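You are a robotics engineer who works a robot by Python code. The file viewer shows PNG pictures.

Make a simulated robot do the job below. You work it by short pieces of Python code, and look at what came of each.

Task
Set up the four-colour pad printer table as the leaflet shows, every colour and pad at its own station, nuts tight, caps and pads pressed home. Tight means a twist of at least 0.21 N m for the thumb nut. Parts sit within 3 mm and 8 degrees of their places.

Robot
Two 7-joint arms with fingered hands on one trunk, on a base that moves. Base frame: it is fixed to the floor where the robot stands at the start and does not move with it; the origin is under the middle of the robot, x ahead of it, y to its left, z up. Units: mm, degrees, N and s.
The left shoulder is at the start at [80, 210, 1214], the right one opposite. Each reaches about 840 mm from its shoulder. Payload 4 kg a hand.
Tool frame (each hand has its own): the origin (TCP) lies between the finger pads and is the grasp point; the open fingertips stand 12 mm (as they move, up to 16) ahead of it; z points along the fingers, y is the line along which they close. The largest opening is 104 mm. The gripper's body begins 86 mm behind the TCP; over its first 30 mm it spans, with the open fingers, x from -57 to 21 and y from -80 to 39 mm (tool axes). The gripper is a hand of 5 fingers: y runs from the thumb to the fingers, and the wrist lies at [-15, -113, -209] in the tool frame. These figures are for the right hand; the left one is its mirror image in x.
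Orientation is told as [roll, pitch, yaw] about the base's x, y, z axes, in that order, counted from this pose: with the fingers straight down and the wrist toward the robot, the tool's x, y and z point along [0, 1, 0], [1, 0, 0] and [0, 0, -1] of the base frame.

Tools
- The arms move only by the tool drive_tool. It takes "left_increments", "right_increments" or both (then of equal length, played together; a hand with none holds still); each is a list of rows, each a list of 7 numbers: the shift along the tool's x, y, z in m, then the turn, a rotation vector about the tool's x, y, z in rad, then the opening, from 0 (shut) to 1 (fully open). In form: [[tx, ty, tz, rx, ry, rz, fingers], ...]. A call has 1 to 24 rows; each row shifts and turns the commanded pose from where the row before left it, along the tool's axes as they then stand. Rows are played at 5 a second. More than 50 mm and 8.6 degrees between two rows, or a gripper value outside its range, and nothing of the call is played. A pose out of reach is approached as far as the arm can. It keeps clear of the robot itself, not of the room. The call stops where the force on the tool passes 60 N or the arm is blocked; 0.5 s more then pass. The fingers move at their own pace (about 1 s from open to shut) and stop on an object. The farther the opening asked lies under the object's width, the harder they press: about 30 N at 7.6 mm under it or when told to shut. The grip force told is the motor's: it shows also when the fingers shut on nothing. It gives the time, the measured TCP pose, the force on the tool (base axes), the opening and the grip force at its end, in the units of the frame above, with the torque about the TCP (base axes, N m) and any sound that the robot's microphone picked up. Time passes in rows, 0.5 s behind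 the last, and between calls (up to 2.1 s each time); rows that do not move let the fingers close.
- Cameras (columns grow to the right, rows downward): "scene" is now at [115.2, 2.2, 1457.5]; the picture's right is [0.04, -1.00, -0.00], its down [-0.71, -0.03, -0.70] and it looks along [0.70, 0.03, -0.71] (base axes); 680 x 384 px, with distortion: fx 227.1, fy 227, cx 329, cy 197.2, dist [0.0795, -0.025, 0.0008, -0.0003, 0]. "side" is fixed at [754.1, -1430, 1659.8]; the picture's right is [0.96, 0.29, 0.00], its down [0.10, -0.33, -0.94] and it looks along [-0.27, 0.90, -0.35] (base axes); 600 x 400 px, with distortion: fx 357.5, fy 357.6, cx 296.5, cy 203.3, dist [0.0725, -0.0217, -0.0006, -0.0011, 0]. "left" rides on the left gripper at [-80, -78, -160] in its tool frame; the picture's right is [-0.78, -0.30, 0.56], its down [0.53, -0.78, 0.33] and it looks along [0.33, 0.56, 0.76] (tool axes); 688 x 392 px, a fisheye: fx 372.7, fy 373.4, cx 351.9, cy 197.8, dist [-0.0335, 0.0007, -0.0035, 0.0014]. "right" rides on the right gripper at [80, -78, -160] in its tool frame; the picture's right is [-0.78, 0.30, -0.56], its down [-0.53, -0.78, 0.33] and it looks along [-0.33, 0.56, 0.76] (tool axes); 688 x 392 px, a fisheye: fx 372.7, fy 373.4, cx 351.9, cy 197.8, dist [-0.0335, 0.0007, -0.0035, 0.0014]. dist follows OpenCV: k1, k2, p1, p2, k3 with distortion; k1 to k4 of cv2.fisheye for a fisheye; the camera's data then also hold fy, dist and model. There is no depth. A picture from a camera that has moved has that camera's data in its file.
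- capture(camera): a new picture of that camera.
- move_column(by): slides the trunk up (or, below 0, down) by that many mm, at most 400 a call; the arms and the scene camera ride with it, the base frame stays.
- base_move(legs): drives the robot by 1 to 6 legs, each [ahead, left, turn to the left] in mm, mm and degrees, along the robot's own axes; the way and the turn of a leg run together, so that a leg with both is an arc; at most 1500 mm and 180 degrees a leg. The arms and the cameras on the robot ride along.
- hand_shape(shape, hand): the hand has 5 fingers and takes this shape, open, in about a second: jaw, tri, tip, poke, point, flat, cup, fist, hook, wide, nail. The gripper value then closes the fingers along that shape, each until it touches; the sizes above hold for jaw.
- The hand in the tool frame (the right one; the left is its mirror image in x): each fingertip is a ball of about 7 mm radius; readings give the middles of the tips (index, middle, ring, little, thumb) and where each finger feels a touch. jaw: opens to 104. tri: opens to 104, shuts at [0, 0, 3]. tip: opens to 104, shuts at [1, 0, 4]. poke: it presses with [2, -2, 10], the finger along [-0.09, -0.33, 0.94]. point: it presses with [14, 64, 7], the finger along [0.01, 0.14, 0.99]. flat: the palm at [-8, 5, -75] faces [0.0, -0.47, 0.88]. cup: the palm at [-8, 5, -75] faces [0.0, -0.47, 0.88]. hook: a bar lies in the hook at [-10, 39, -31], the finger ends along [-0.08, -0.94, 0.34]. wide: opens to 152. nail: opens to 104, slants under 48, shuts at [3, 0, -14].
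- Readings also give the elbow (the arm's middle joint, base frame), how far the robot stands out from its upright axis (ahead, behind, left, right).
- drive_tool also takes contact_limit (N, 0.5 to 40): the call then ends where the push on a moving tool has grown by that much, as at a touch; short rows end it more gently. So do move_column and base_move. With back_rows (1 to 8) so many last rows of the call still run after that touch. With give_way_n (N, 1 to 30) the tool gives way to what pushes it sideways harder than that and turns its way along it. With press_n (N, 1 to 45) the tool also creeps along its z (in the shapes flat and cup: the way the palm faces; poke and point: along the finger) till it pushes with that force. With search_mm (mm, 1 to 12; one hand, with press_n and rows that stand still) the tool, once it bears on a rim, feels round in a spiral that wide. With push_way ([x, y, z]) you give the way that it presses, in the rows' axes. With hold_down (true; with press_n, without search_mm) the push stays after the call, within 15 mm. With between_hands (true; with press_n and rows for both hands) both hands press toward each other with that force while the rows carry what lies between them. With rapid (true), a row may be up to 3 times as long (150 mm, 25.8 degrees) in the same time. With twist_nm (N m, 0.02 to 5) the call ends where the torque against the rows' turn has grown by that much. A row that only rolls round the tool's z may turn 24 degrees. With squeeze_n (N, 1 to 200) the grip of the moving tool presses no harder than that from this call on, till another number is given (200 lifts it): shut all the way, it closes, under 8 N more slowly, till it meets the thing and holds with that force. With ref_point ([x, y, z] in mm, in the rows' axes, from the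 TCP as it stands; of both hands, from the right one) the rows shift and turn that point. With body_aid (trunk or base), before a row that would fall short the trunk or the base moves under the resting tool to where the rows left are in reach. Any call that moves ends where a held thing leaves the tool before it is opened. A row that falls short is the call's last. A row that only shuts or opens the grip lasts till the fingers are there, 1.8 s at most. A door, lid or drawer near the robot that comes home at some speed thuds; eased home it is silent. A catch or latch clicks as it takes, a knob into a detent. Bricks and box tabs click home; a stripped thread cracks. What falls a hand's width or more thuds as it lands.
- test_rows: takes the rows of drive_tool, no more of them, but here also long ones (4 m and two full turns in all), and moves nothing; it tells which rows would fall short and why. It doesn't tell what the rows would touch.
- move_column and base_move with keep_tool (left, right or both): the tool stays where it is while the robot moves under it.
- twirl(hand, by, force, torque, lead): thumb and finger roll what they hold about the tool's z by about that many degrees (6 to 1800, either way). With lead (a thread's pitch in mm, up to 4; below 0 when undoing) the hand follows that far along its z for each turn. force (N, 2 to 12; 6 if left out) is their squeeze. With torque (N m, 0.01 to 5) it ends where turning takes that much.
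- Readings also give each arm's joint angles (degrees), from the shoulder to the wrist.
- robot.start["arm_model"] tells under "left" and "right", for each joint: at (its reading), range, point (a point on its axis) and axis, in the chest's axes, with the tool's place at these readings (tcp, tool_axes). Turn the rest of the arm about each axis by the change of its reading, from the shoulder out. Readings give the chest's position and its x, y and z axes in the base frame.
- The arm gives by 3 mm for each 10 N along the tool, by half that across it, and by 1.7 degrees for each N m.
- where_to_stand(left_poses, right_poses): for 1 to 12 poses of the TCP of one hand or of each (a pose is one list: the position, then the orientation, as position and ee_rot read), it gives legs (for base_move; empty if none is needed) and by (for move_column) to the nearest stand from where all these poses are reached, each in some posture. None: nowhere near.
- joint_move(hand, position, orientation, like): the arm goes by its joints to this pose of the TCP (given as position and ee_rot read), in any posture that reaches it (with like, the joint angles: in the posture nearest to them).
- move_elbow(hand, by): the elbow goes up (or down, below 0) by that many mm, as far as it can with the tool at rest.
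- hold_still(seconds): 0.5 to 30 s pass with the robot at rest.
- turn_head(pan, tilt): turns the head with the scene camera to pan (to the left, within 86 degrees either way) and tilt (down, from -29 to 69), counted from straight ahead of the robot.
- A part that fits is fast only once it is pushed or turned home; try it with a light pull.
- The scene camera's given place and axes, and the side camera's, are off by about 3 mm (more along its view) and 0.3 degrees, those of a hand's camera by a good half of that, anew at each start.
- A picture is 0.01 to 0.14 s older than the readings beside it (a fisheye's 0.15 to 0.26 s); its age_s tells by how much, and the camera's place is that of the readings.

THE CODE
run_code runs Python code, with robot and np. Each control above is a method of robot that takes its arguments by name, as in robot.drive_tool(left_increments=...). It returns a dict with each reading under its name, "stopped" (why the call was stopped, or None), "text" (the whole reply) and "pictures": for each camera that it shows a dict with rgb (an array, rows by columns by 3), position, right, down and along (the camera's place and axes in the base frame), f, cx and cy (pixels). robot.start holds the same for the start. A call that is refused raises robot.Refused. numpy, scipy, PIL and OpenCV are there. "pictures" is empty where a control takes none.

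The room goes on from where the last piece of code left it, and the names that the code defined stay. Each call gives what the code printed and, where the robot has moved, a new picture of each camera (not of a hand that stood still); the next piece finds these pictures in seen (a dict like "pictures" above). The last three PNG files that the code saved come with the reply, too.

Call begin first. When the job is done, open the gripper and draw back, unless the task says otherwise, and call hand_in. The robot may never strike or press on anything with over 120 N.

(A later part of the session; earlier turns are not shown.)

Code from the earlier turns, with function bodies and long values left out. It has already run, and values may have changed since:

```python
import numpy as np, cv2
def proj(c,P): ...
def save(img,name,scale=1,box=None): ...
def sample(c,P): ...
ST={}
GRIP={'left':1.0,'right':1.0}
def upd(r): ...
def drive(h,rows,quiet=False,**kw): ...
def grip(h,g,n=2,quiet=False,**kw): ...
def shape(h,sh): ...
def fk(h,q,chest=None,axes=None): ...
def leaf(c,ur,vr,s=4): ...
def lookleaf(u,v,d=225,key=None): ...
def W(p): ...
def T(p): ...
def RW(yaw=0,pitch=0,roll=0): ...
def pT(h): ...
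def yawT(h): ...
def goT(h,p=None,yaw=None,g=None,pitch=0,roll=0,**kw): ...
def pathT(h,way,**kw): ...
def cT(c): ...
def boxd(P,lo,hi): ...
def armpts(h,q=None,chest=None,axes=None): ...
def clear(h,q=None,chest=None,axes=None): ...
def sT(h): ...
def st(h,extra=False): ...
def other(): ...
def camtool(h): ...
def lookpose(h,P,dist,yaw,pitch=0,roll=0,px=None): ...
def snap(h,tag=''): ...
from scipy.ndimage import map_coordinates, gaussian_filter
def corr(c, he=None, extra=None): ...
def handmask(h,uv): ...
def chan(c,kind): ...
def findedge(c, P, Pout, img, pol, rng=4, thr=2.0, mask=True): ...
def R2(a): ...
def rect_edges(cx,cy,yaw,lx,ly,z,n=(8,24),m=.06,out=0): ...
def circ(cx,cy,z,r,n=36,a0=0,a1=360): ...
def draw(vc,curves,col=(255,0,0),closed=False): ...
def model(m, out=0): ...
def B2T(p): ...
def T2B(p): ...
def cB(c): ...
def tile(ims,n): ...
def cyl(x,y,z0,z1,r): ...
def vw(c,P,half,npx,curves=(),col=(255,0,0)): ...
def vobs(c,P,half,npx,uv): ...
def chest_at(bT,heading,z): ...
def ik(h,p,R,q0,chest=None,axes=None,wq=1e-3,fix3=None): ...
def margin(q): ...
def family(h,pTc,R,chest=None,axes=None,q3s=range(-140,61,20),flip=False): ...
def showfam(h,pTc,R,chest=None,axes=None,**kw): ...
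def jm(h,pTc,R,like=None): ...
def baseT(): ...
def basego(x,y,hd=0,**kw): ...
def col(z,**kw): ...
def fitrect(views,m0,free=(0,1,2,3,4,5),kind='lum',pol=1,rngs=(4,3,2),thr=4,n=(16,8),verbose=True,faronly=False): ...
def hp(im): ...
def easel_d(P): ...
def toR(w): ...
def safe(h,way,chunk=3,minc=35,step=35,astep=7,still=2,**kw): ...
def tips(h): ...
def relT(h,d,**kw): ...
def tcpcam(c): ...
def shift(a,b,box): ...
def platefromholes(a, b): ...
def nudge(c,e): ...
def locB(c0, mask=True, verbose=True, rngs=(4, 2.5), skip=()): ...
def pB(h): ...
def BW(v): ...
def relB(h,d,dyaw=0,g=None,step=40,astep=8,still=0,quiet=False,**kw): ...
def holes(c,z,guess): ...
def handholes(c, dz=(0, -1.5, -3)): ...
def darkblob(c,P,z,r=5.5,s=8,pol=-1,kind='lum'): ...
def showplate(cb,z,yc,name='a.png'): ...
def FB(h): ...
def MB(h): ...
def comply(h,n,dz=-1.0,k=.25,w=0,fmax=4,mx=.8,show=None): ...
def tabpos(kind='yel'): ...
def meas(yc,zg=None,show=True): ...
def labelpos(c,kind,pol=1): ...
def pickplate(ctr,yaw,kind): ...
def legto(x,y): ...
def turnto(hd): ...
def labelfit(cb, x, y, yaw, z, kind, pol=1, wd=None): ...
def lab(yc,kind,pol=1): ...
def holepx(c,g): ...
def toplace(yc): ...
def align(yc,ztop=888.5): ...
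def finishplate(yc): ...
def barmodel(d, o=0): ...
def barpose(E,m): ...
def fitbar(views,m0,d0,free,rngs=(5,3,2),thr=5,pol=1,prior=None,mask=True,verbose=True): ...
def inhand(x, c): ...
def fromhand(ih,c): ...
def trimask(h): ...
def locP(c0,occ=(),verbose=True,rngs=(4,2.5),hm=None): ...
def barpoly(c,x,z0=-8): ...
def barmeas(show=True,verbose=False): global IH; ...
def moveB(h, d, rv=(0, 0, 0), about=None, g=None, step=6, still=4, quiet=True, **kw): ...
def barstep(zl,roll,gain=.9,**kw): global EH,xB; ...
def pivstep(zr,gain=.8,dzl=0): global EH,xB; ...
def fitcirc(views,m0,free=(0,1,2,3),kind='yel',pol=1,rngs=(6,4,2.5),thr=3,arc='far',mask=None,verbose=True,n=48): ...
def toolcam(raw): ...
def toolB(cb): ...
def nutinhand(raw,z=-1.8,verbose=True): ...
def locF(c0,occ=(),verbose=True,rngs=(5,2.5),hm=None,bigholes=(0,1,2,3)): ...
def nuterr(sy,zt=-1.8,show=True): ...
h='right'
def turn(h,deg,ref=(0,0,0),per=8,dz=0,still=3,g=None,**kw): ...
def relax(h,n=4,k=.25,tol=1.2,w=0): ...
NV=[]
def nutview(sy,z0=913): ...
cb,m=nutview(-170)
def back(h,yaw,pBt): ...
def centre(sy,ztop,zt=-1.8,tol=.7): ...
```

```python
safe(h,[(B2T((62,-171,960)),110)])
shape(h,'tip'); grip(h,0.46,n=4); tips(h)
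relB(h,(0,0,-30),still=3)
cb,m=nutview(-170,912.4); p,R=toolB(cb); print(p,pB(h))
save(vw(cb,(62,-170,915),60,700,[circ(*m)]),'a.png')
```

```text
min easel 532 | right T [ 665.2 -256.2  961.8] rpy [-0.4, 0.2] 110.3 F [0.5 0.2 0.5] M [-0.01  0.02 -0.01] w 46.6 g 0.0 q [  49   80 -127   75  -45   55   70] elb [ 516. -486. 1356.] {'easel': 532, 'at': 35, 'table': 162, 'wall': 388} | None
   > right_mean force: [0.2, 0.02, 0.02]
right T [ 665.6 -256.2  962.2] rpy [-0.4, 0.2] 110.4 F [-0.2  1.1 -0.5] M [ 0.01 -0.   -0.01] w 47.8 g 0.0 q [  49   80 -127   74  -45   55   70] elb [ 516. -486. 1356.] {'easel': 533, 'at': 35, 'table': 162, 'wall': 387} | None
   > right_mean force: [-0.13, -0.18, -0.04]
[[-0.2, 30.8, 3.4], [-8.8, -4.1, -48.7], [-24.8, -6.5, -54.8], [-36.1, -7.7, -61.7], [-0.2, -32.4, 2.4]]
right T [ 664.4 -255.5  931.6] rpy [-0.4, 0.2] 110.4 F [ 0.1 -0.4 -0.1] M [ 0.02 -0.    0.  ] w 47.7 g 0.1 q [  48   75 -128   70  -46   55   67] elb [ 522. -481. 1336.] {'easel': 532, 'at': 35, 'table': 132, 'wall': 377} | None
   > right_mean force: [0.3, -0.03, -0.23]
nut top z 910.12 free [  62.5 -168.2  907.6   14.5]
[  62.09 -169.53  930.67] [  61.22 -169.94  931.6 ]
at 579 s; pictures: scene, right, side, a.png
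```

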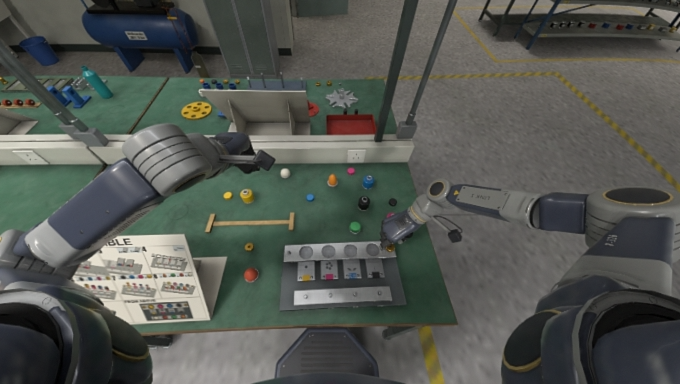

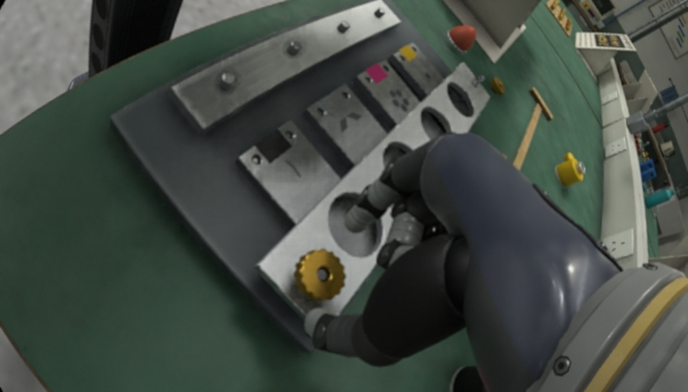

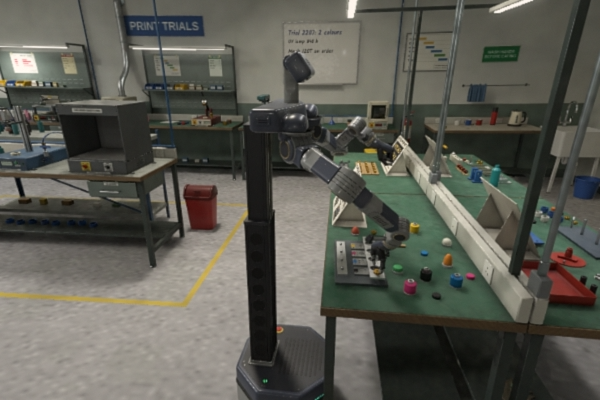

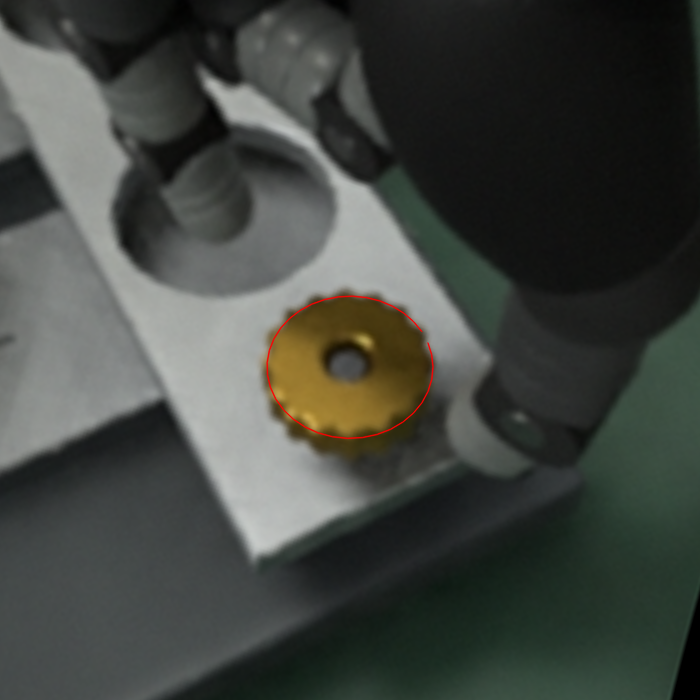

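```python
relB(h,(0,-.3,-20),step=5,still=3,contact_limit=4)
cb,m=nutview(-170,912.4); p,R=toolB(cb); print(p,pB(h))
d=np.array([62,-170,910.8])-p
if np.abs(d).max()>.8: relB(h,d,still=4,quiet=True); cb,m=nutview(-170,912.4); p,R=toolB(cb); print(p,pB(h))
r=upd(robot.twirl(hand=h,by=360,force=6,torque=0.08,lead=1.25)); sT(h); print(r['text'][:600])
cb,m=nutview(-170,911); save(vw(cb,(62,-170,905),40,700,[circ(*m)]),'a.png')
```

```text
right T [ 667.2 -255.   912.5] rpy [-0.4, 0.2] 110.4 F [0.4 0.1 0. ] M [-0.01 -0.01  0.02] w 47.7 g 0.1 q [  46   72 -128   66  -46   54   66] elb [ 520. -472. 1322.] {'easel': 531, 'at': 35, 'table': 113, 'wall': 368} | None
   > right_mean force: [0.2, 0.2, -0.07]
nut top z 910.19 free [  61.6 -170.   910.5   14.5]
[  63.02 -168.38  911.75] [  63.95 -169.59  912.5 ]
nut top z 910.21 free [  61.4 -171.   911.7   14.5]
[  62.21 -170.75  910.39] [  61.54 -171.33  911.4 ]
right T [ 664.8 -257.6  911.7] rpy [-0.4, 0.2] 110.4 F [ 0.8 -0.8 -0.5] M [ 0.01  0.01 -0.03] w 35.6 g 0.0 q [  47   72 -128   66  -46   54   65] elb [ 518. -475. 1323.] {'easel': 534, 'at': 35, 'table': 111, 'wall': 369} | None
   > right_mean force: [0.33, 0.22, -0.01]
   > fingers rolled: 359.0
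   > strokes: 9
time: 603.3
left_position: [686.3, 255.1, 1237.5]
left_ee_rot: [0.1, -10.2, 9.1]
left_force: [-0.3, 0.5, 0.1]
left_mean force: [-0.15, -0.08, 0.03]
left_moment: [0.0, -0.04, 0.0]
left_width: 0.0
left_grip_force: 0.0
left_shape: fist
left_fingertips: [[-5.2, -5.7, -57.9], [8.8, -7.2, -57.8], [24.7, -10.4, -63.2], [36.9, -8.9, -67.4], [-20.0, 18.7, -19.6]]
left_joint angles: [54.7, 67.6, -70.9, 128.2, 39.6, -94.4, 54.9]
left_elbow: [412.3, 482.2, 1282.0]
right_position: [699.4, -138.3, 911.7]
right_ee_rot: [-0.4, 0.2, 120.4]
right_force: [0.9, -0.7, -0.5]
right_mean force: [0.33, 0.22, -0.01]
ri
nut top z 908.59 free [  61.8 -170.2  908.9   14.5]
at 603 s; pictures: scene, right, side, a.png
```

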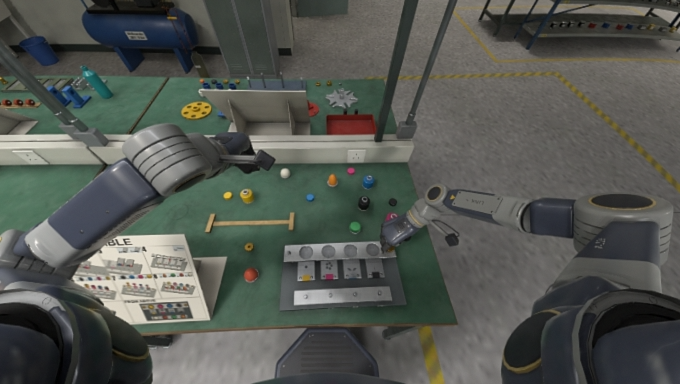

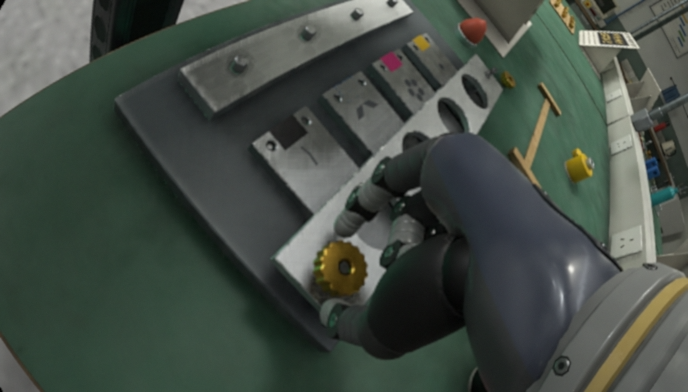

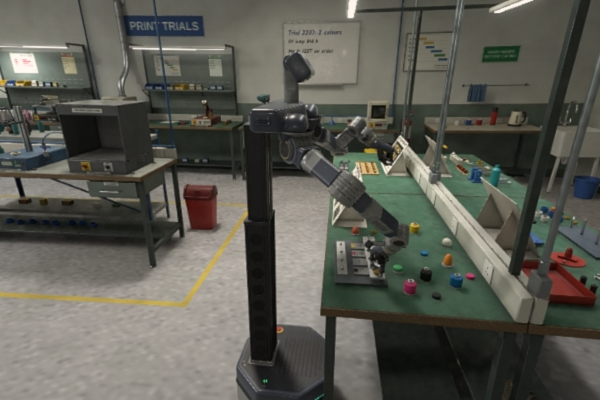

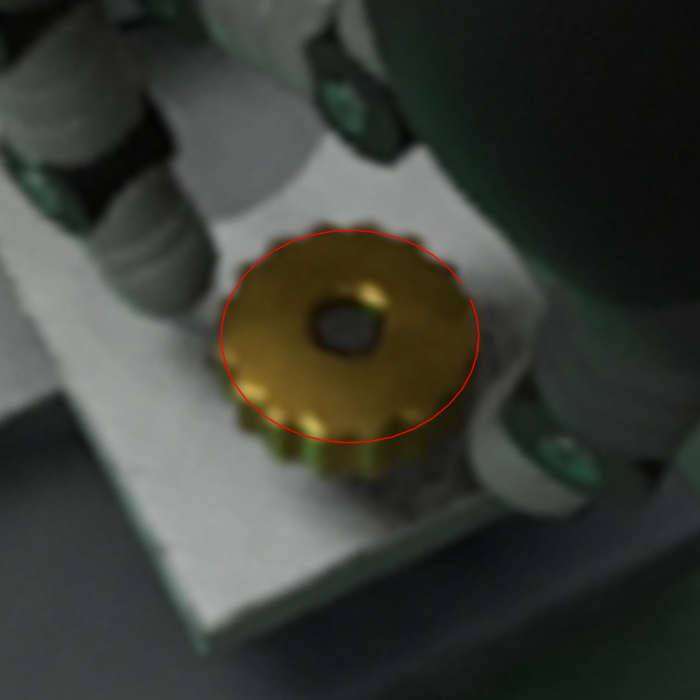

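```python
def twirlrun(sy,z0,by=720,tq=0.08):
    cb,m=nutview(sy,z0); p,R=toolB(cb)
    d=np.array([62,sy,max(m[2]+.5,906.5)])-p; print('d',d)
    if np.abs(d).max()>.9: relB(h,d,still=4,quiet=True)
    r=upd(robot.twirl(hand=h,by=by,force=6,torque=tq,lead=1.25)); sT(h)
    cb,m=nutview(sy,m[2]-1); save(vw(cb,(62,sy,905),40,700,[circ(*m)]),'a.png'); return r,m
r,m=twirlrun(-170,908.6)
```

```text
nut top z 908.59 free [  62.  -169.8  908.4   14.5]
d [ 0.93  1.62 -0.82]
right T [ 664.6 -256.2  907.7] rpy [-0.4, 0.2] 110.4 F [-0.8 -0.2  0.8] M [-0.01  0.    0.02] w 33.7 g 0.1 q [  46   72 -128   66  -46   54   65] elb [ 522. -472. 1318.] {'easel': 533, 'at': 35, 'table': 108, 'wall': 367} | the twist at the wrist rose to the torque asked for
   > right_mean force: [-0.03, 0.28, 0.06]
   > fingers rolled: 610.0
   > strokes: 15
   > stopped: the twist at the wrist rose to the torque asked for
nut top z 905.93 free [  61.9 -169.8  905.8   14.5]
at 637 s; pictures: scene, right, side, a.png
```

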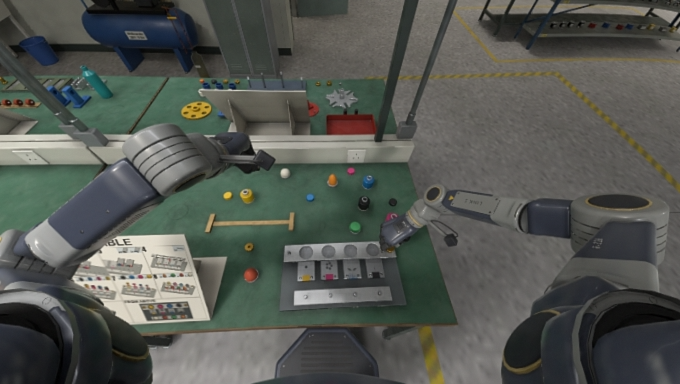

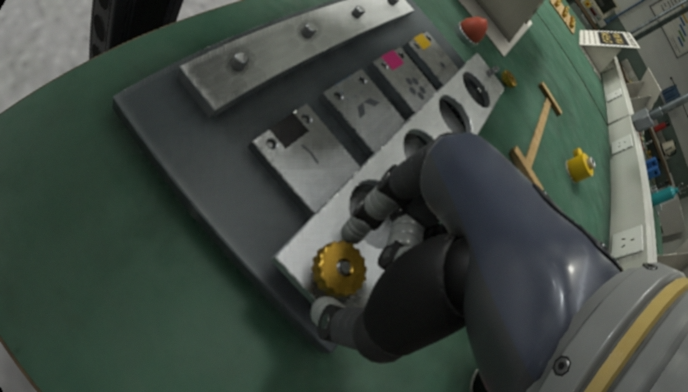

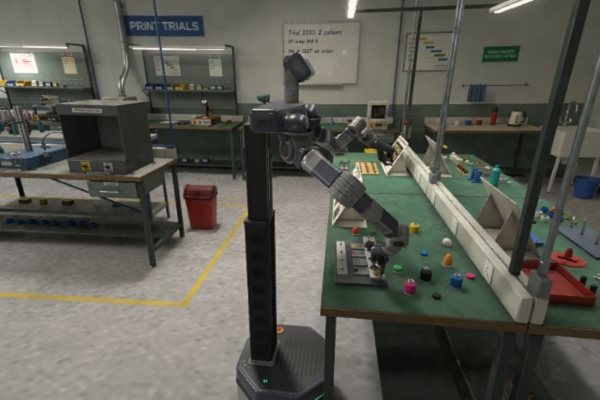

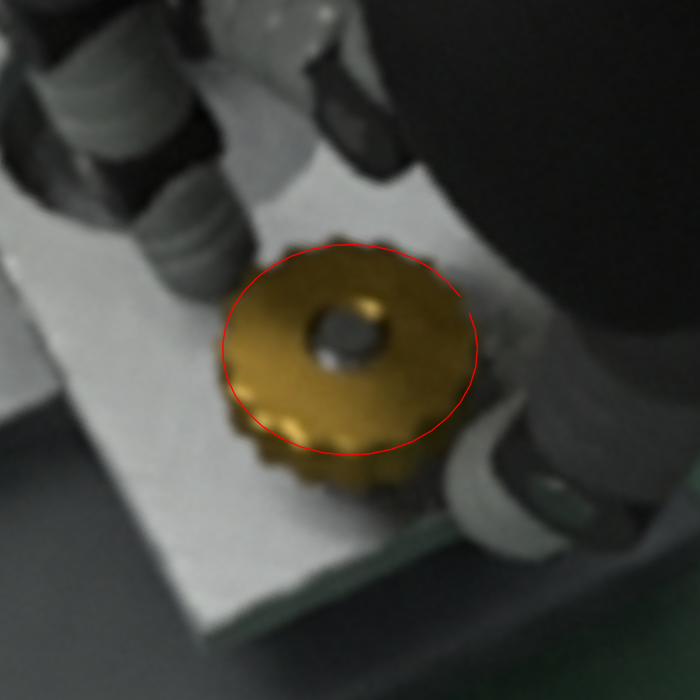

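```python
def tighten_prep(sy):
    grip(h,0.46,n=2,quiet=True); relB(h,(0,0,30),quiet=True)
    shape(h,'tri'); grip(h,0.46,n=4,quiet=True)
    for zt in (918,905.8):
        cb,m=nutview(sy,906); p,R=toolB(cb)
        d=np.array([62,sy,zt])-(p+R@[-1,.6,0]); print('d',d)
        relB(h,d,step=5,still=4,quiet=True,contact_limit=4); assert not ST['stopped']
    cb,m=nutview(sy,906); p,R=toolB(cb); print('left',np.array([62,sy,zt])-(p+R@[-1,.6,0]))
    grip(h,0,n=6,squeeze_n=12); relax(h,3); grip(h,0,n=5,squeeze_n=30); print(FB(h),MB(h))
tighten_prep(-170)
```

```text
nut top z 906.02 free [  62.9 -168.   902.9   14.5]
d [ -0.57   1.62 -19.34]
nut top z 906.42 free [  61.  -171.   908.3   14.5]
d [ -1.01  -2.26 -11.5 ]
nut top z 906.91 free [  61.5 -170.4  907.6   14.5]
left [-0.37 -0.18  1.08]
right T [ 665.3 -257.1  905.8] rpy [-0.4, 0.2] 110.4 F [-0.9 -0.5  0.5] M [ 0.02 -0.01 -0.03] w 24.1 g 8.2 q [  46   72 -128   65  -46   54   64] elb [ 519. -473. 1317.] {'easel': 534, 'at': 35, 'table': 106, 'wall': 367} | None
   > right_mean force: [-0.33, 0.4, 0.25]
   > right_touch: [[5.7, 13.5, 3.9], [-6.9, 14.8, 3.2], -, -, [-1.2, -14.7, 4.0]]
right T [ 665.1 -257.4  905.7] rpy [-0.4, 0.2] 110.3 F [-1.1 -0.8 -0.3] M [-0.01 -0.02 -0.06] w 21.4 g 21.3 q [  46   72 -128   65  -46   54   64] elb [ 519. -473. 1317.] {'easel': 534, 'at': 35, 'table': 106, 'wall': 367} | None
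   > right_mean force: [-0.92, -0.22, -0.09]
   > right_touch: [[5.6, 14.6, 3.7], [-7.3, 14.9, 4.3], -, -, [0.3, -13.9, 3.1]]
[-0.95 -0.03 -0.09] [-0.01 -0.02 -0.06]
at 649 s; pictures: scene, right, side
```

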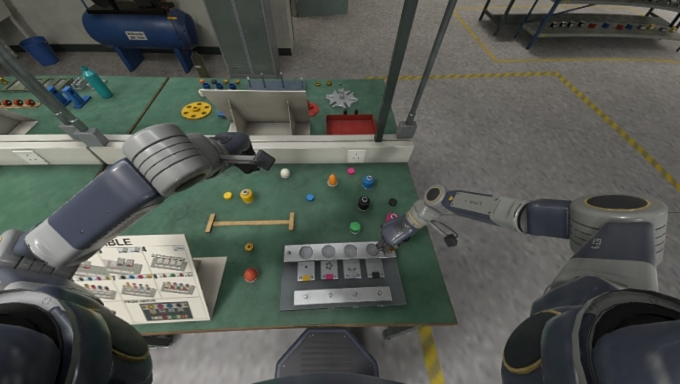

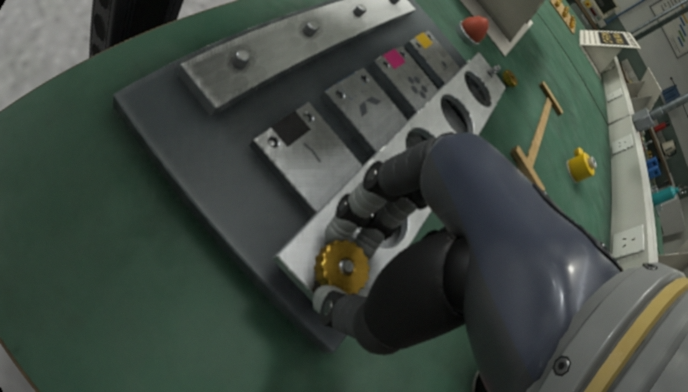

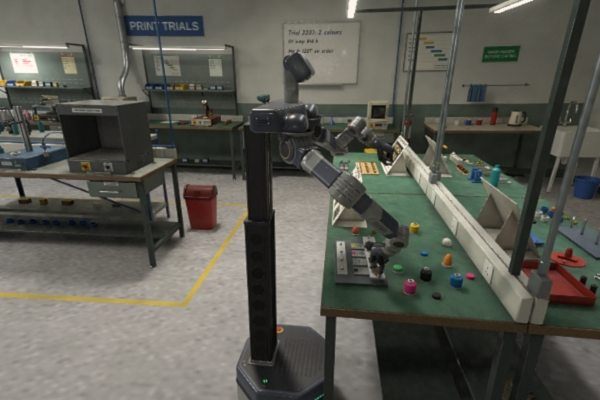

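```python
def knurl(cb,sy,z,r=14.6):
    a=np.linspace(0,360,720,endpoint=False); P=circ(62,sy,z,r,720,0,359.5); uv=proj(cb,P); Y=chan(cb,'yel')
    v=map_coordinates(Y,[uv[:,1],uv[:,0]],order=3); d=P-cb['position']; d[:,2]=0; d/=np.linalg.norm(d,axis=1)[:,None]
    w=np.clip((np.stack([np.cos(np.radians(a)),np.sin(np.radians(a))],1)*d[:,:2]).sum(1),0,1)*trimask('right')(uv)
    v=v-gaussian_filter(v,25,mode='wrap')
    S={n:(w*v*np.exp(-1j*n*np.radians(a))).sum()/w.sum() for n in range(12,26)}
    n=max(S,key=lambda k:abs(S[k])); return n,round(abs(S[n]),1),round(-np.degrees(np.angle(S[n]))/n,1)
def tighten(sy,aim=0.30,n=14,step=4):
    for i in range(n):
        drive(h,[[0,0,0,0,0,float(np.radians(step/2)),0.]]*2+[[0,0,0,0,0,0,0.]]*3,quiet=True,ref_point=[-1,.6,0])
        Mz=ST['right_moment'][2]; stp=ST['stopped']; txt=[l for l in ST['text'].split('\n') if 'sound' in l or 'heard' in l or 'crack' in l or 'click' in l]
        print(round(yawT(h),1),'F',np.round(FB(h),1),'M',np.round(MB(h),2),'w',ST['right_width'],'g',ST['right_grip_force'],stp,txt,knurl(locF(snap('right'),verbose=False),sy,907))
        if Mz>=aim or stp or txt: break
print(knurl(locF(snap('right'),verbose=False),-170,907))
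tighten(-170)
```

```text
(16, np.float64(4.4), np.float64(-0.9))
106.0 F [-0.1 -0.4 -0.2] M [-0.01 -0.01 -0.11] w 18.5 g 30.0 None [] (16, np.float64(3.3), np.float64(1.3))
102.4 F [ 1.5  0.1 -0.3] M [ 0.   -0.04  0.12] w 18.3 g 29.7 None [] (16, np.float64(3.7), np.float64(-1.1))
98.3 F [ 1.  -1.7 -1.9] M [ 0.01 -0.02  0.19] w 18.2 g 30.3 None [] (17, np.float64(3.1), np.float64(0.7))
94.7 F [ 0.3 -4.2 -1.5] M [-0.06 -0.04  0.19] w 18.3 g 30.4 None [] (17, np.float64(2.5), np.float64(-4.6))
90.6 F [ 0.9 -3.1 -0.4] M [-0.06  0.    0.19] w 17.9 g 30.2 None [] (16, np.float64(3.3), np.float64(10.6))
86.8 F [ 0.2 -2.7 -0.4] M [-0.01 -0.01  0.22] w 17.8 g 29.8 None [] (17, np.float64(3.1), np.float64(-9.8))
82.5 F [-1.7 -3.  -0.2] M [-0.04  0.01  0.23] w 17.2 g 29.8 None [] (16, np.float64(3.7), np.float64(8.1))
78.9 F [-2.2 -0.4 -0.7] M [-0.03  0.06  0.3 ] w 17.1 g 30.1 None [] (17, np.float64(4.3), np.float64(4.8))
at 658 s; pictures: scene, right, side
```

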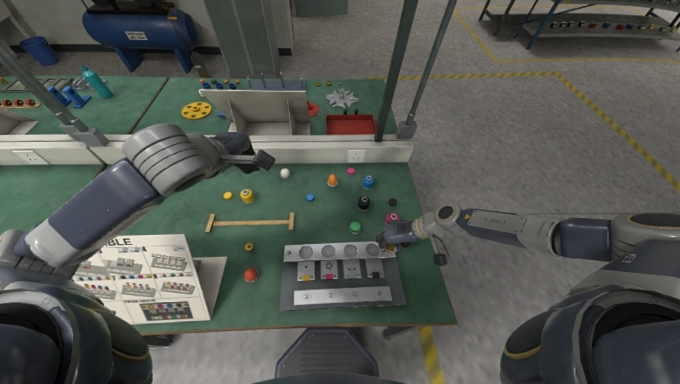

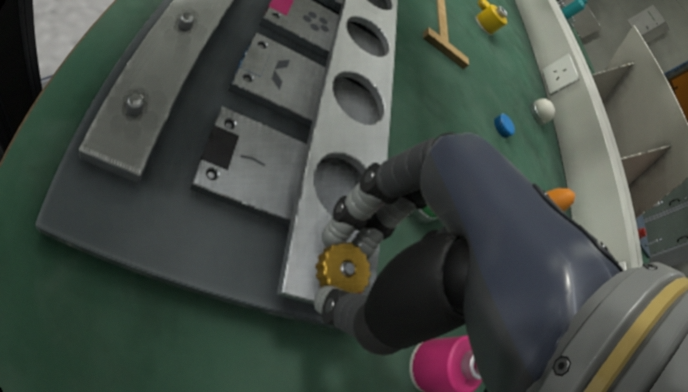

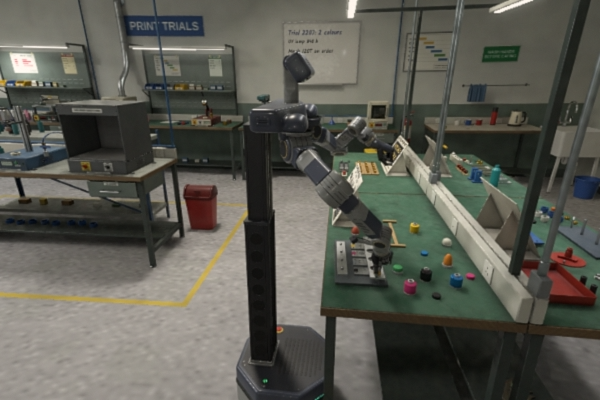

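```python
def meanM(n=5):
    A=[]
    for i in range(n):
        drive(h,[[0,0,0,0,0,0,GRIP[h]]],quiet=True); A.append(ST['right_moment'][2])
    print('Mz',A,round(float(np.mean(A)),3),'F',np.round(T(ST['right_force']),1),'yaw',round(yawT(h),1),'w',ST['right_width']); return np.mean(A)
meanM()
```

```text
Mz [0.32, 0.27, 0.3, 0.29, 0.23] 0.282 F [-1.4  0.2 -0.8] yaw 78.8 w 17.2
at 660 s; pictures: scene, side
```

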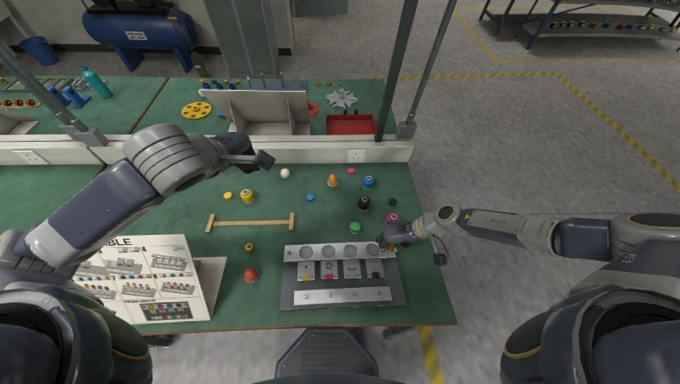

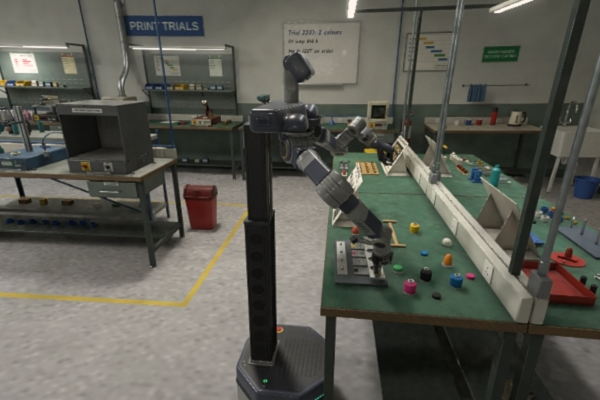

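```python
tighten(-170,aim=0.0,n=1,step=5); meanM(6)
```

```text
72.8 F [ 4.5 10.2  0. ] M [ 0.06 -0.05  0.03] w 5.5 g 29.7 stopped in row 5 (right hand): the held thing left the tool; the commanded pose is now the measured one [] (12, np.float64(0.2), np.float64(-13.3))
Mz [0.04, 0.02, 0.02, -0.01, -0.02, 0.02] 0.012 F [ 6.   8.3 -2.4] yaw 72.9 w 5.5
at 663 s; pictures: scene, right, side
```

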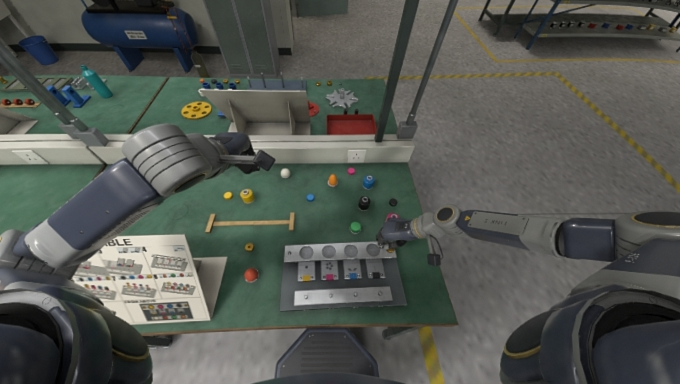

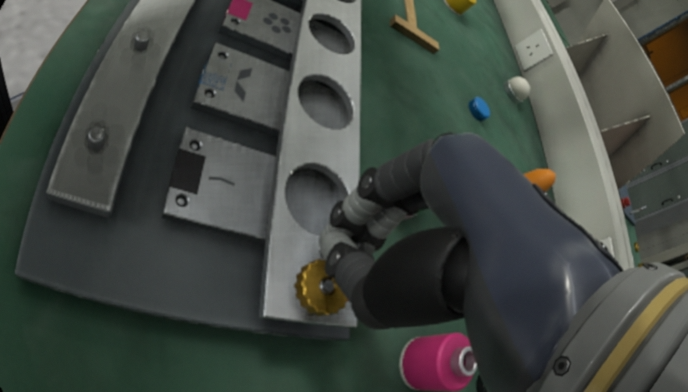

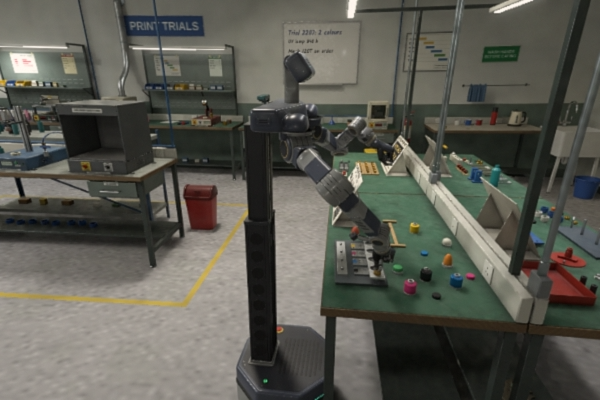

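```python
print(ST['right_fingertips'],ST.get('right_touch'),pB(h))
grip(h,0.08,n=3)
F=FB(h); d=F/np.linalg.norm(F)*4; d[2]=2
relB(h,d,still=4)
relB(h,(0,0,25),step=8,still=2,contact_limit=8)
```

```text
[[9.7, 12.1, 4.2], [-6.5, 6.5, 2.7], [-24.7, -2.9, -66.5], [-36.3, -5.1, -70.3], [9.6, 5.6, -4.0]] [None, [-1.9, 2.3, 8.2], None, None, None] [  67.91 -159.9   911.9 ]
right T [ 670.2 -243.5  917.1] rpy [-0.2, -1.4] 72.6 F [-2.2  5.5 11.3] M [-0.    0.1  -0.06] w 7.2 g 0.1 q [  56   75 -134   81  -42   25   91] elb [ 483. -503. 1334.] {'easel': 522, 'at': 35, 'table': 117, 'wall': 403} | None
   > right_mean force: [-0.49, 4.49, 3.98]
   > right_touch: [-, -, -, -, [6.7, -6.6, 9.4]]
right T [ 669.5 -240.7  918.6] rpy [-0.3, -1.2] 73.0 F [1.1 9.1 6.1] M [-0.01 -0.01 -0.02] w 9.0 g 0.1 q [  56   75 -135   82  -42   24   91] elb [ 486. -501. 1337.] {'easel': 519, 'at': 35, 'table': 118, 'wall': 405} | None
   > right_mean force: [-0.52, 8.76, 7.37]
   > right_touch: [-, -, -, -, [0.3, -11.7, 11.3]]
right T [ 668.3 -249.3  939.1] rpy [-0.4, -0.7] 73.2 F [0.6 0.1 0.7] M [ 0.02 -0.    0.  ] w 8.0 g 0.1 q [  56   79 -135   85  -41   24   92] elb [ 486. -509. 1357.] {'easel': 527, 'at': 35, 'table': 137, 'wall': 406} | None
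   > right_mean force: [-0.02, -0.14, 0.39]
at 668 s; pictures: scene, right, side
```

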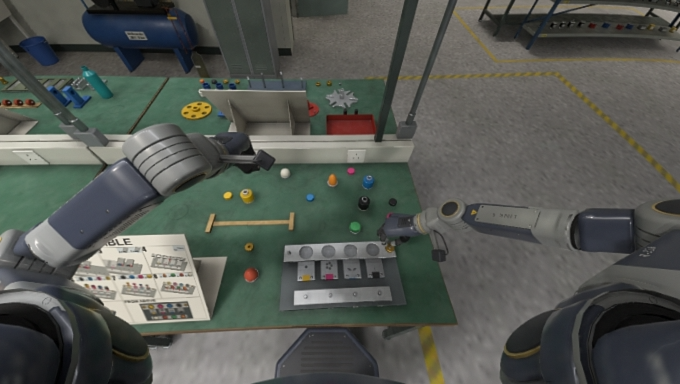

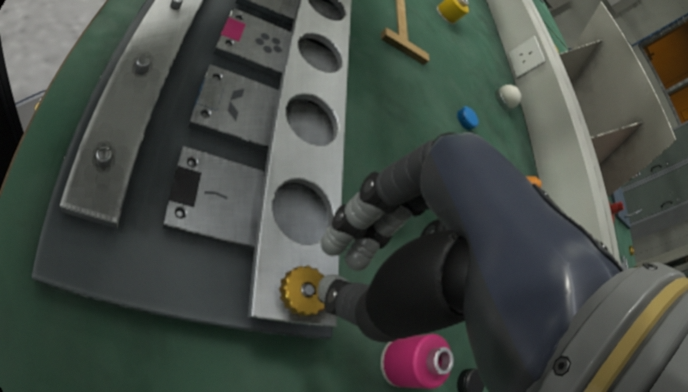

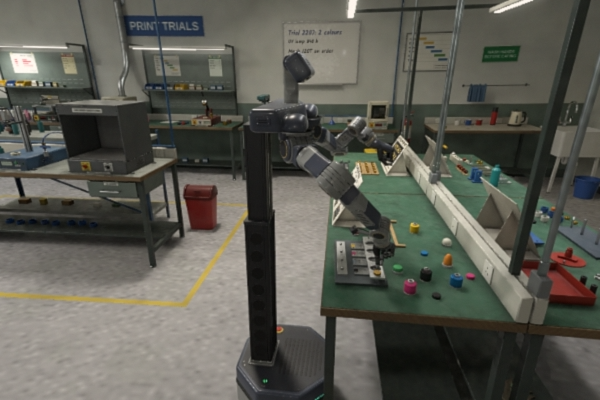

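```python
grip(h,0.46,n=4,quiet=True); tips(h)
safe(h,[(B2T((62,-171,936)),115)])
def tighten_prep2(sy,sq=20,zg=905.5):
    for zt in (918,zg):
        cb,m=nutview(sy,906); p,R=toolB(cb)
        d=np.array([62,sy,zt])-(p+R@[-1,.6,0]); print('d',d)
        relB(h,d,step=5,still=4,quiet=True,contact_limit=4); assert not ST['stopped']
    cb,m=nutview(sy,906); p,R=toolB(cb); print('left',np.array([62,sy,zt])-(p+R@[-1,.6,0]))
    grip(h,0,n=7,squeeze_n=12); relax(h,3); grip(h,0,n=6,squeeze_n=sq); print(FB(h),MB(h)); return cb
cb0=tighten_prep2(-170)
```

```text
[[7.9, 31.5, 4.3], [-8.3, 31.3, 4.6], [-24.8, -6.8, -55.3], [-37.2, -7.9, -62.4], [0.6, -32.1, 3.3]]
min easel 531 | right T [ 667.1 -254.4  935. ] rpy [-0.3, 0.2] 115.1 F [-0.1 -0.5  0.3] M [-0.02 -0.02  0.  ] w 46.9 g 0.0 q [  45   76 -128   68  -45   58   64] elb [ 527. -470. 1341.] {'easel': 532, 'at': 35, 'table': 135, 'wall': 370} | None
   > right_mean force: [0.37, -0.07, 0.27]
nut top z 906.4 free [  62.6 -167.6  902.8   14.5]
d [ -2.72  -2.39 -16.03]
nut top z 906.22 free [  61.8 -168.8  904.8   14.5]
d [  0.69   0.25 -12.84]
nut top z 906.73 free [  61.5 -169.2  905.7   14.5]
left [ 0.62 -0.5   0.55]
right T [ 663.6 -257.5  907.2] rpy [-0.3, 0.1] 114.8 F [-1.1  0.8 -0.2] M [ 0.01 -0.    0.01] w 25.7 g 8.3 q [  44   72 -129   64  -45   57   61] elb [ 529. -465. 1317.] {'easel': 534, 'at': 35, 'table': 106, 'wall': 360} | None
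   > right_mean force: [-0.47, 0.2, 0.14]
   > right_touch: [[6.3, 12.6, 4.1], [-6.7, 13.3, 3.6], -, -, [-1.0, -15.2, 2.1]]
right T [ 663.3 -257.7  907.4] rpy [-0.3, 0.1] 114.9 F [-1.3  0.1  0.4] M [-0.   -0.01  0.02] w 22.6 g 13.9 q [  44   72 -129   64  -45   57   61] elb [ 529. -465. 1317.] {'easel': 534, 'at': 35, 'table': 106, 'wall': 360} | None
   > right_mean force: [-1.5, -0.25, 0.15]
   > right_touch: [[5.2, 13.1, 4.4], [-8.4, 14.7, 3.8], -, -, [-1.0, -14.7, 3.5]]
[-1.52  0.06  0.15] [-0.   -0.01  0.02]
at 679 s; pictures: scene, right, side
```

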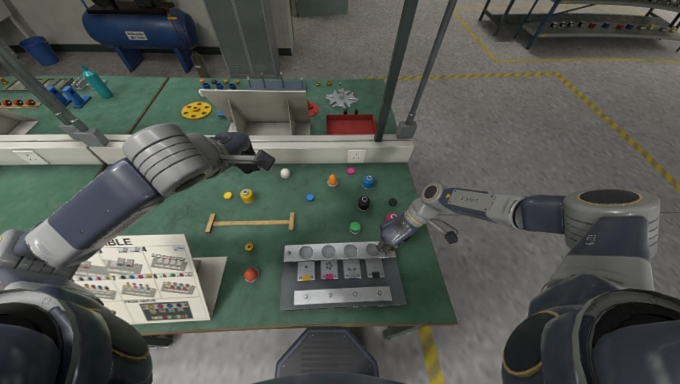

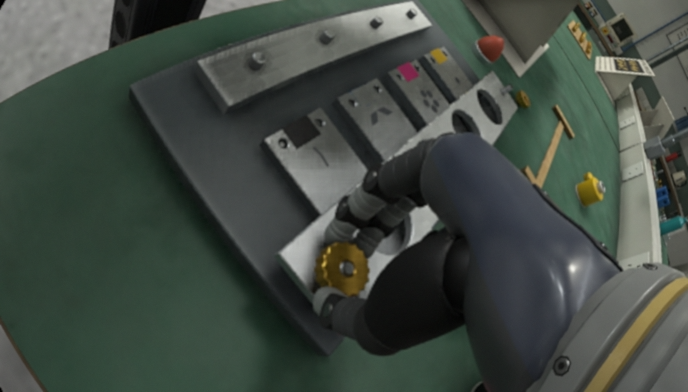

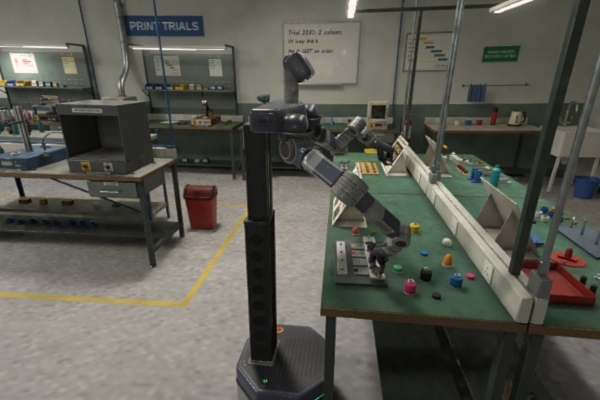

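```python
def strip(cb,sy,z):
    a=np.radians(np.arange(0,360,1/3)); rr=np.arange(17.5,11.5,-.125)
    P=np.stack([62+rr[:,None]*np.cos(a),sy+rr[:,None]*np.sin(a),np.full((len(rr),len(a)),z)],-1)
    return sample(cb,P)
def tighten2(sy,aim=0.28,n=8,step=3):
    S=[strip(locF(snap('right'),verbose=False),sy,907.5)]
    for i in range(n):
        drive(h,[[0,0,0,0,0,float(np.radians(step)),0.]]+[[0,0,0,0,0,0,0.]]*2,quiet=True,ref_point=[-1,.6,0]); stp=ST['stopped']; A=[ST['right_moment'][2]]
        txt=[l for l in ST['text'].split('\n') if 'sound' in l or 'heard' in l or 'crack' in l or 'click' in l]
        if not stp:
            drive(h,[[0,0,0,0,0,0,0.]],quiet=True); A.append(ST['right_moment'][2]); stp=ST['stopped']
        ft=np.array(ST['right_fingertips'])
        print(round(yawT(h),1),'F',np.round(T(ST['right_force']),1),'Mz',A,'w',ST['right_width'],'g',ST['right_grip_force'],ft[[0,1,4]].tolist(),stp,txt)
        S.append(strip(locF(snap('right'),verbose=False),sy,907.5))
        if np.mean(A)>=aim or stp or txt or abs(ft[4,0])>4: break
    save(np.vstack(S),'a.png')
tighten2(-170)
```

```text
111.9 F [-1.6 -0.1  1.5] Mz [0.04, 0.04] w 22.9 g 13.9 [[8.0, 15.9, 3.9], [-9.0, 18.9, 3.0], [-0.6, -19.4, 1.9]] None []
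109.2 F [-0.7  0.   0.5] Mz [0.09, 0.09] w 20.7 g 20.8 [[8.8, 16.0, 4.0], [-7.2, 19.1, 3.0], [-0.8, -19.1, 2.4]] None []
106.3 F [-1.7  0.2  2.8] Mz [0.15, 0.14] w 20.5 g 19.8 [[8.8, 16.0, 4.0], [-7.2, 19.1, 3.0], [-0.8, -19.1, 2.4]] None []
103.2 F [-2.2  0.4  2.4] Mz [0.21, 0.2] w 20.4 g 19.9 [[8.8, 16.0, 4.0], [-7.2, 19.1, 3.0], [0.2, -19.1, 2.8]] None []
100.2 F [-4.4 -1.1  3.2] Mz [0.17, 0.09] w 19.9 g 20.4 [[8.6, 14.1, 3.9], [-8.8, 18.7, 2.5], [4.8, -18.2, 1.4]] None []
at 686 s; pictures: scene, right, side, a.png
```

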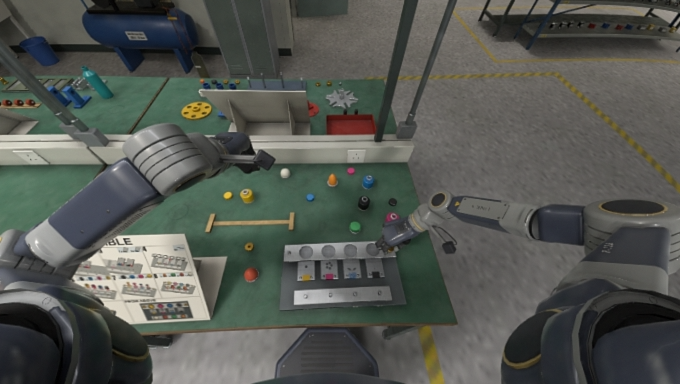

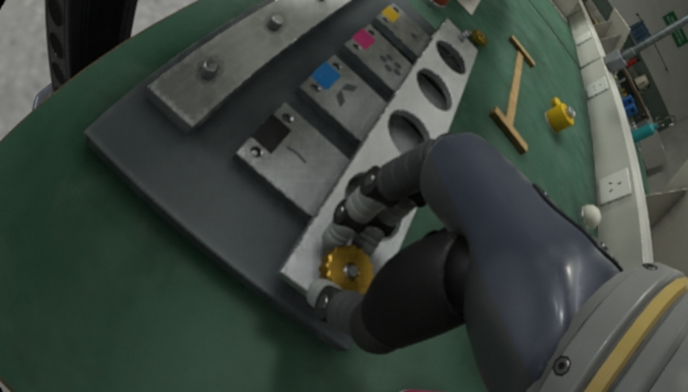

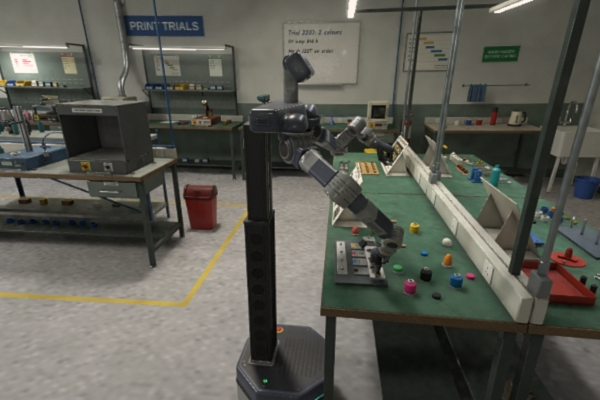

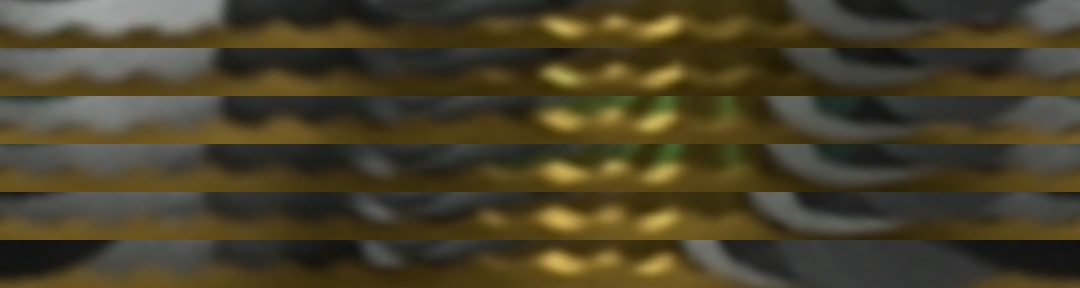

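```python
grip(h,0.46,n=4,quiet=True)
safe(h,[(B2T((62,-171,915)),115)])
cb0=tighten_prep2(-170,sq=30,zg=905.0)
grip(h,0,n=6)
tighten2(-170,aim=0.265)
```

```text
min easel 533 | right T [ 669.8 -256.9  913.2] rpy [-0.2, 0.1] 114.7 F [0.9 0.  0. ] M [-0.01 -0.01  0.03] w 47.9 g 0.1 q [  44   73 -128   64  -45   58   62] elb [ 530. -467. 1324.] {'easel': 533, 'at': 35, 'table': 113, 'wall': 359} | None
   > right_mean force: [-0.05, -0.45, -0.12]
nut top z 906.49 free [  61.9 -169.5  906.    14.5]
d [-4.27 -0.81  5.68]
nut top z 906.42 free [  61.8 -169.5  906.    14.5]
d [ -0.37  -0.79 -13.74]
nut top z 906.78 free [  61.9 -169.3  906.    14.5]
left [0.45 0.4  0.4 ]
right T [ 662.8 -257.6  906.3] rpy [-0.2, 0.1] 114.7 F [-1.5  1.   0.3] M [0.03 0.01 0.06] w 23.3 g 11.8 q [  44   72 -129   63  -45   57   61] elb [ 527. -467. 1319.] {'easel': 534, 'at': 35, 'table': 105, 'wall': 360} | None
   > right_mean force: [-1.07, 0.59, 0.04]
   > right_touch: [[6.6, 13.7, 4.9], [-7.9, 14.3, 4.1], -, -, [-0.8, -15.7, 3.3]]
right T [ 663.1 -257.5  906.2] rpy [-0.2, 0.1] 114.6 F [-2.   0.2 -0.7] M [ 0.03  0.02 -0.02] w 19.1 g 30.3 q [  44   72 -129   63  -45   57   61] elb [ 527. -467. 1319.] {'easel': 534, 'at': 35, 'table': 105, 'wall': 360} | None
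   > right_mean force: [-2.32, 0.86, 0.02]
   > right_touch: [[7.4, 11.5, 4.4], [-6.9, 13.8, 4.1], -, -, [1.0, -14.1, 2.5]]
[-2.09  1.32  0.02] [ 0.04  0.02 -0.02]
right T [ 663.1 -257.5  906.2] rpy [-0.2, 0.1] 114.6 F [-2.2  1.2  0. ] M [ 0.01  0.01 -0.07] w 19.1 g 30.3 q [  44   72 -129   63  -45   57   61] elb [ 527. -467. 1319.] {'easel': 533, 'at': 35, 'table': 105, 'wall': 360} | None
   > right_mean force: [-2.22, 1.45, -0.45]
   > right_touch: [[6.7, 11.1, 3.7], [-6.5, 14.4, 3.4], -, -, [0.1, -15.0, 3.5]]
112.0 F [-2.8  0.8  0. ] Mz [0.07, 0.0] w 18.5 g 30.4 [[9.5, 15.1, 4.8], [-7.7, 17.9, 4.3], [-0.3, -19.2, 2.4]] None []
109.1 F [-4.7 -0.5  0.9] Mz [0.09, 0.13] w 18.3 g 29.7 [[9.5, 15.1, 4.8], [-6.6, 17.9, 4.5], [0.3, -18.7, 2.0]] None []
106.0 F [0.7 1.6 0.6] Mz [0.16, 0.1] w 17.3 g 30.1 [[11.4, 15.3, 3.9], [-12.0, 15.8, 4.5], [-0.4, -18.2, 1.6]] None []
103.1 F [-0.9  2.1 -0.2] Mz [0.08, 0.17] w 18.8 g 30.1 [[7.7, 15.2, 4.6], [-10.7, 17.7, 3.8], [-2.2, -19.4, 2.3]] None []
100.4 F [-3.   1.1  0.2] Mz [0.29, 0.27] w 18.0 g 29.6 [[7.3, 16.7, 3.8], [-9.9, 17.5, 4.6], [-0.2, -19.1, 2.0]] None []
at 704 s; pictures: scene, side, a.png
```

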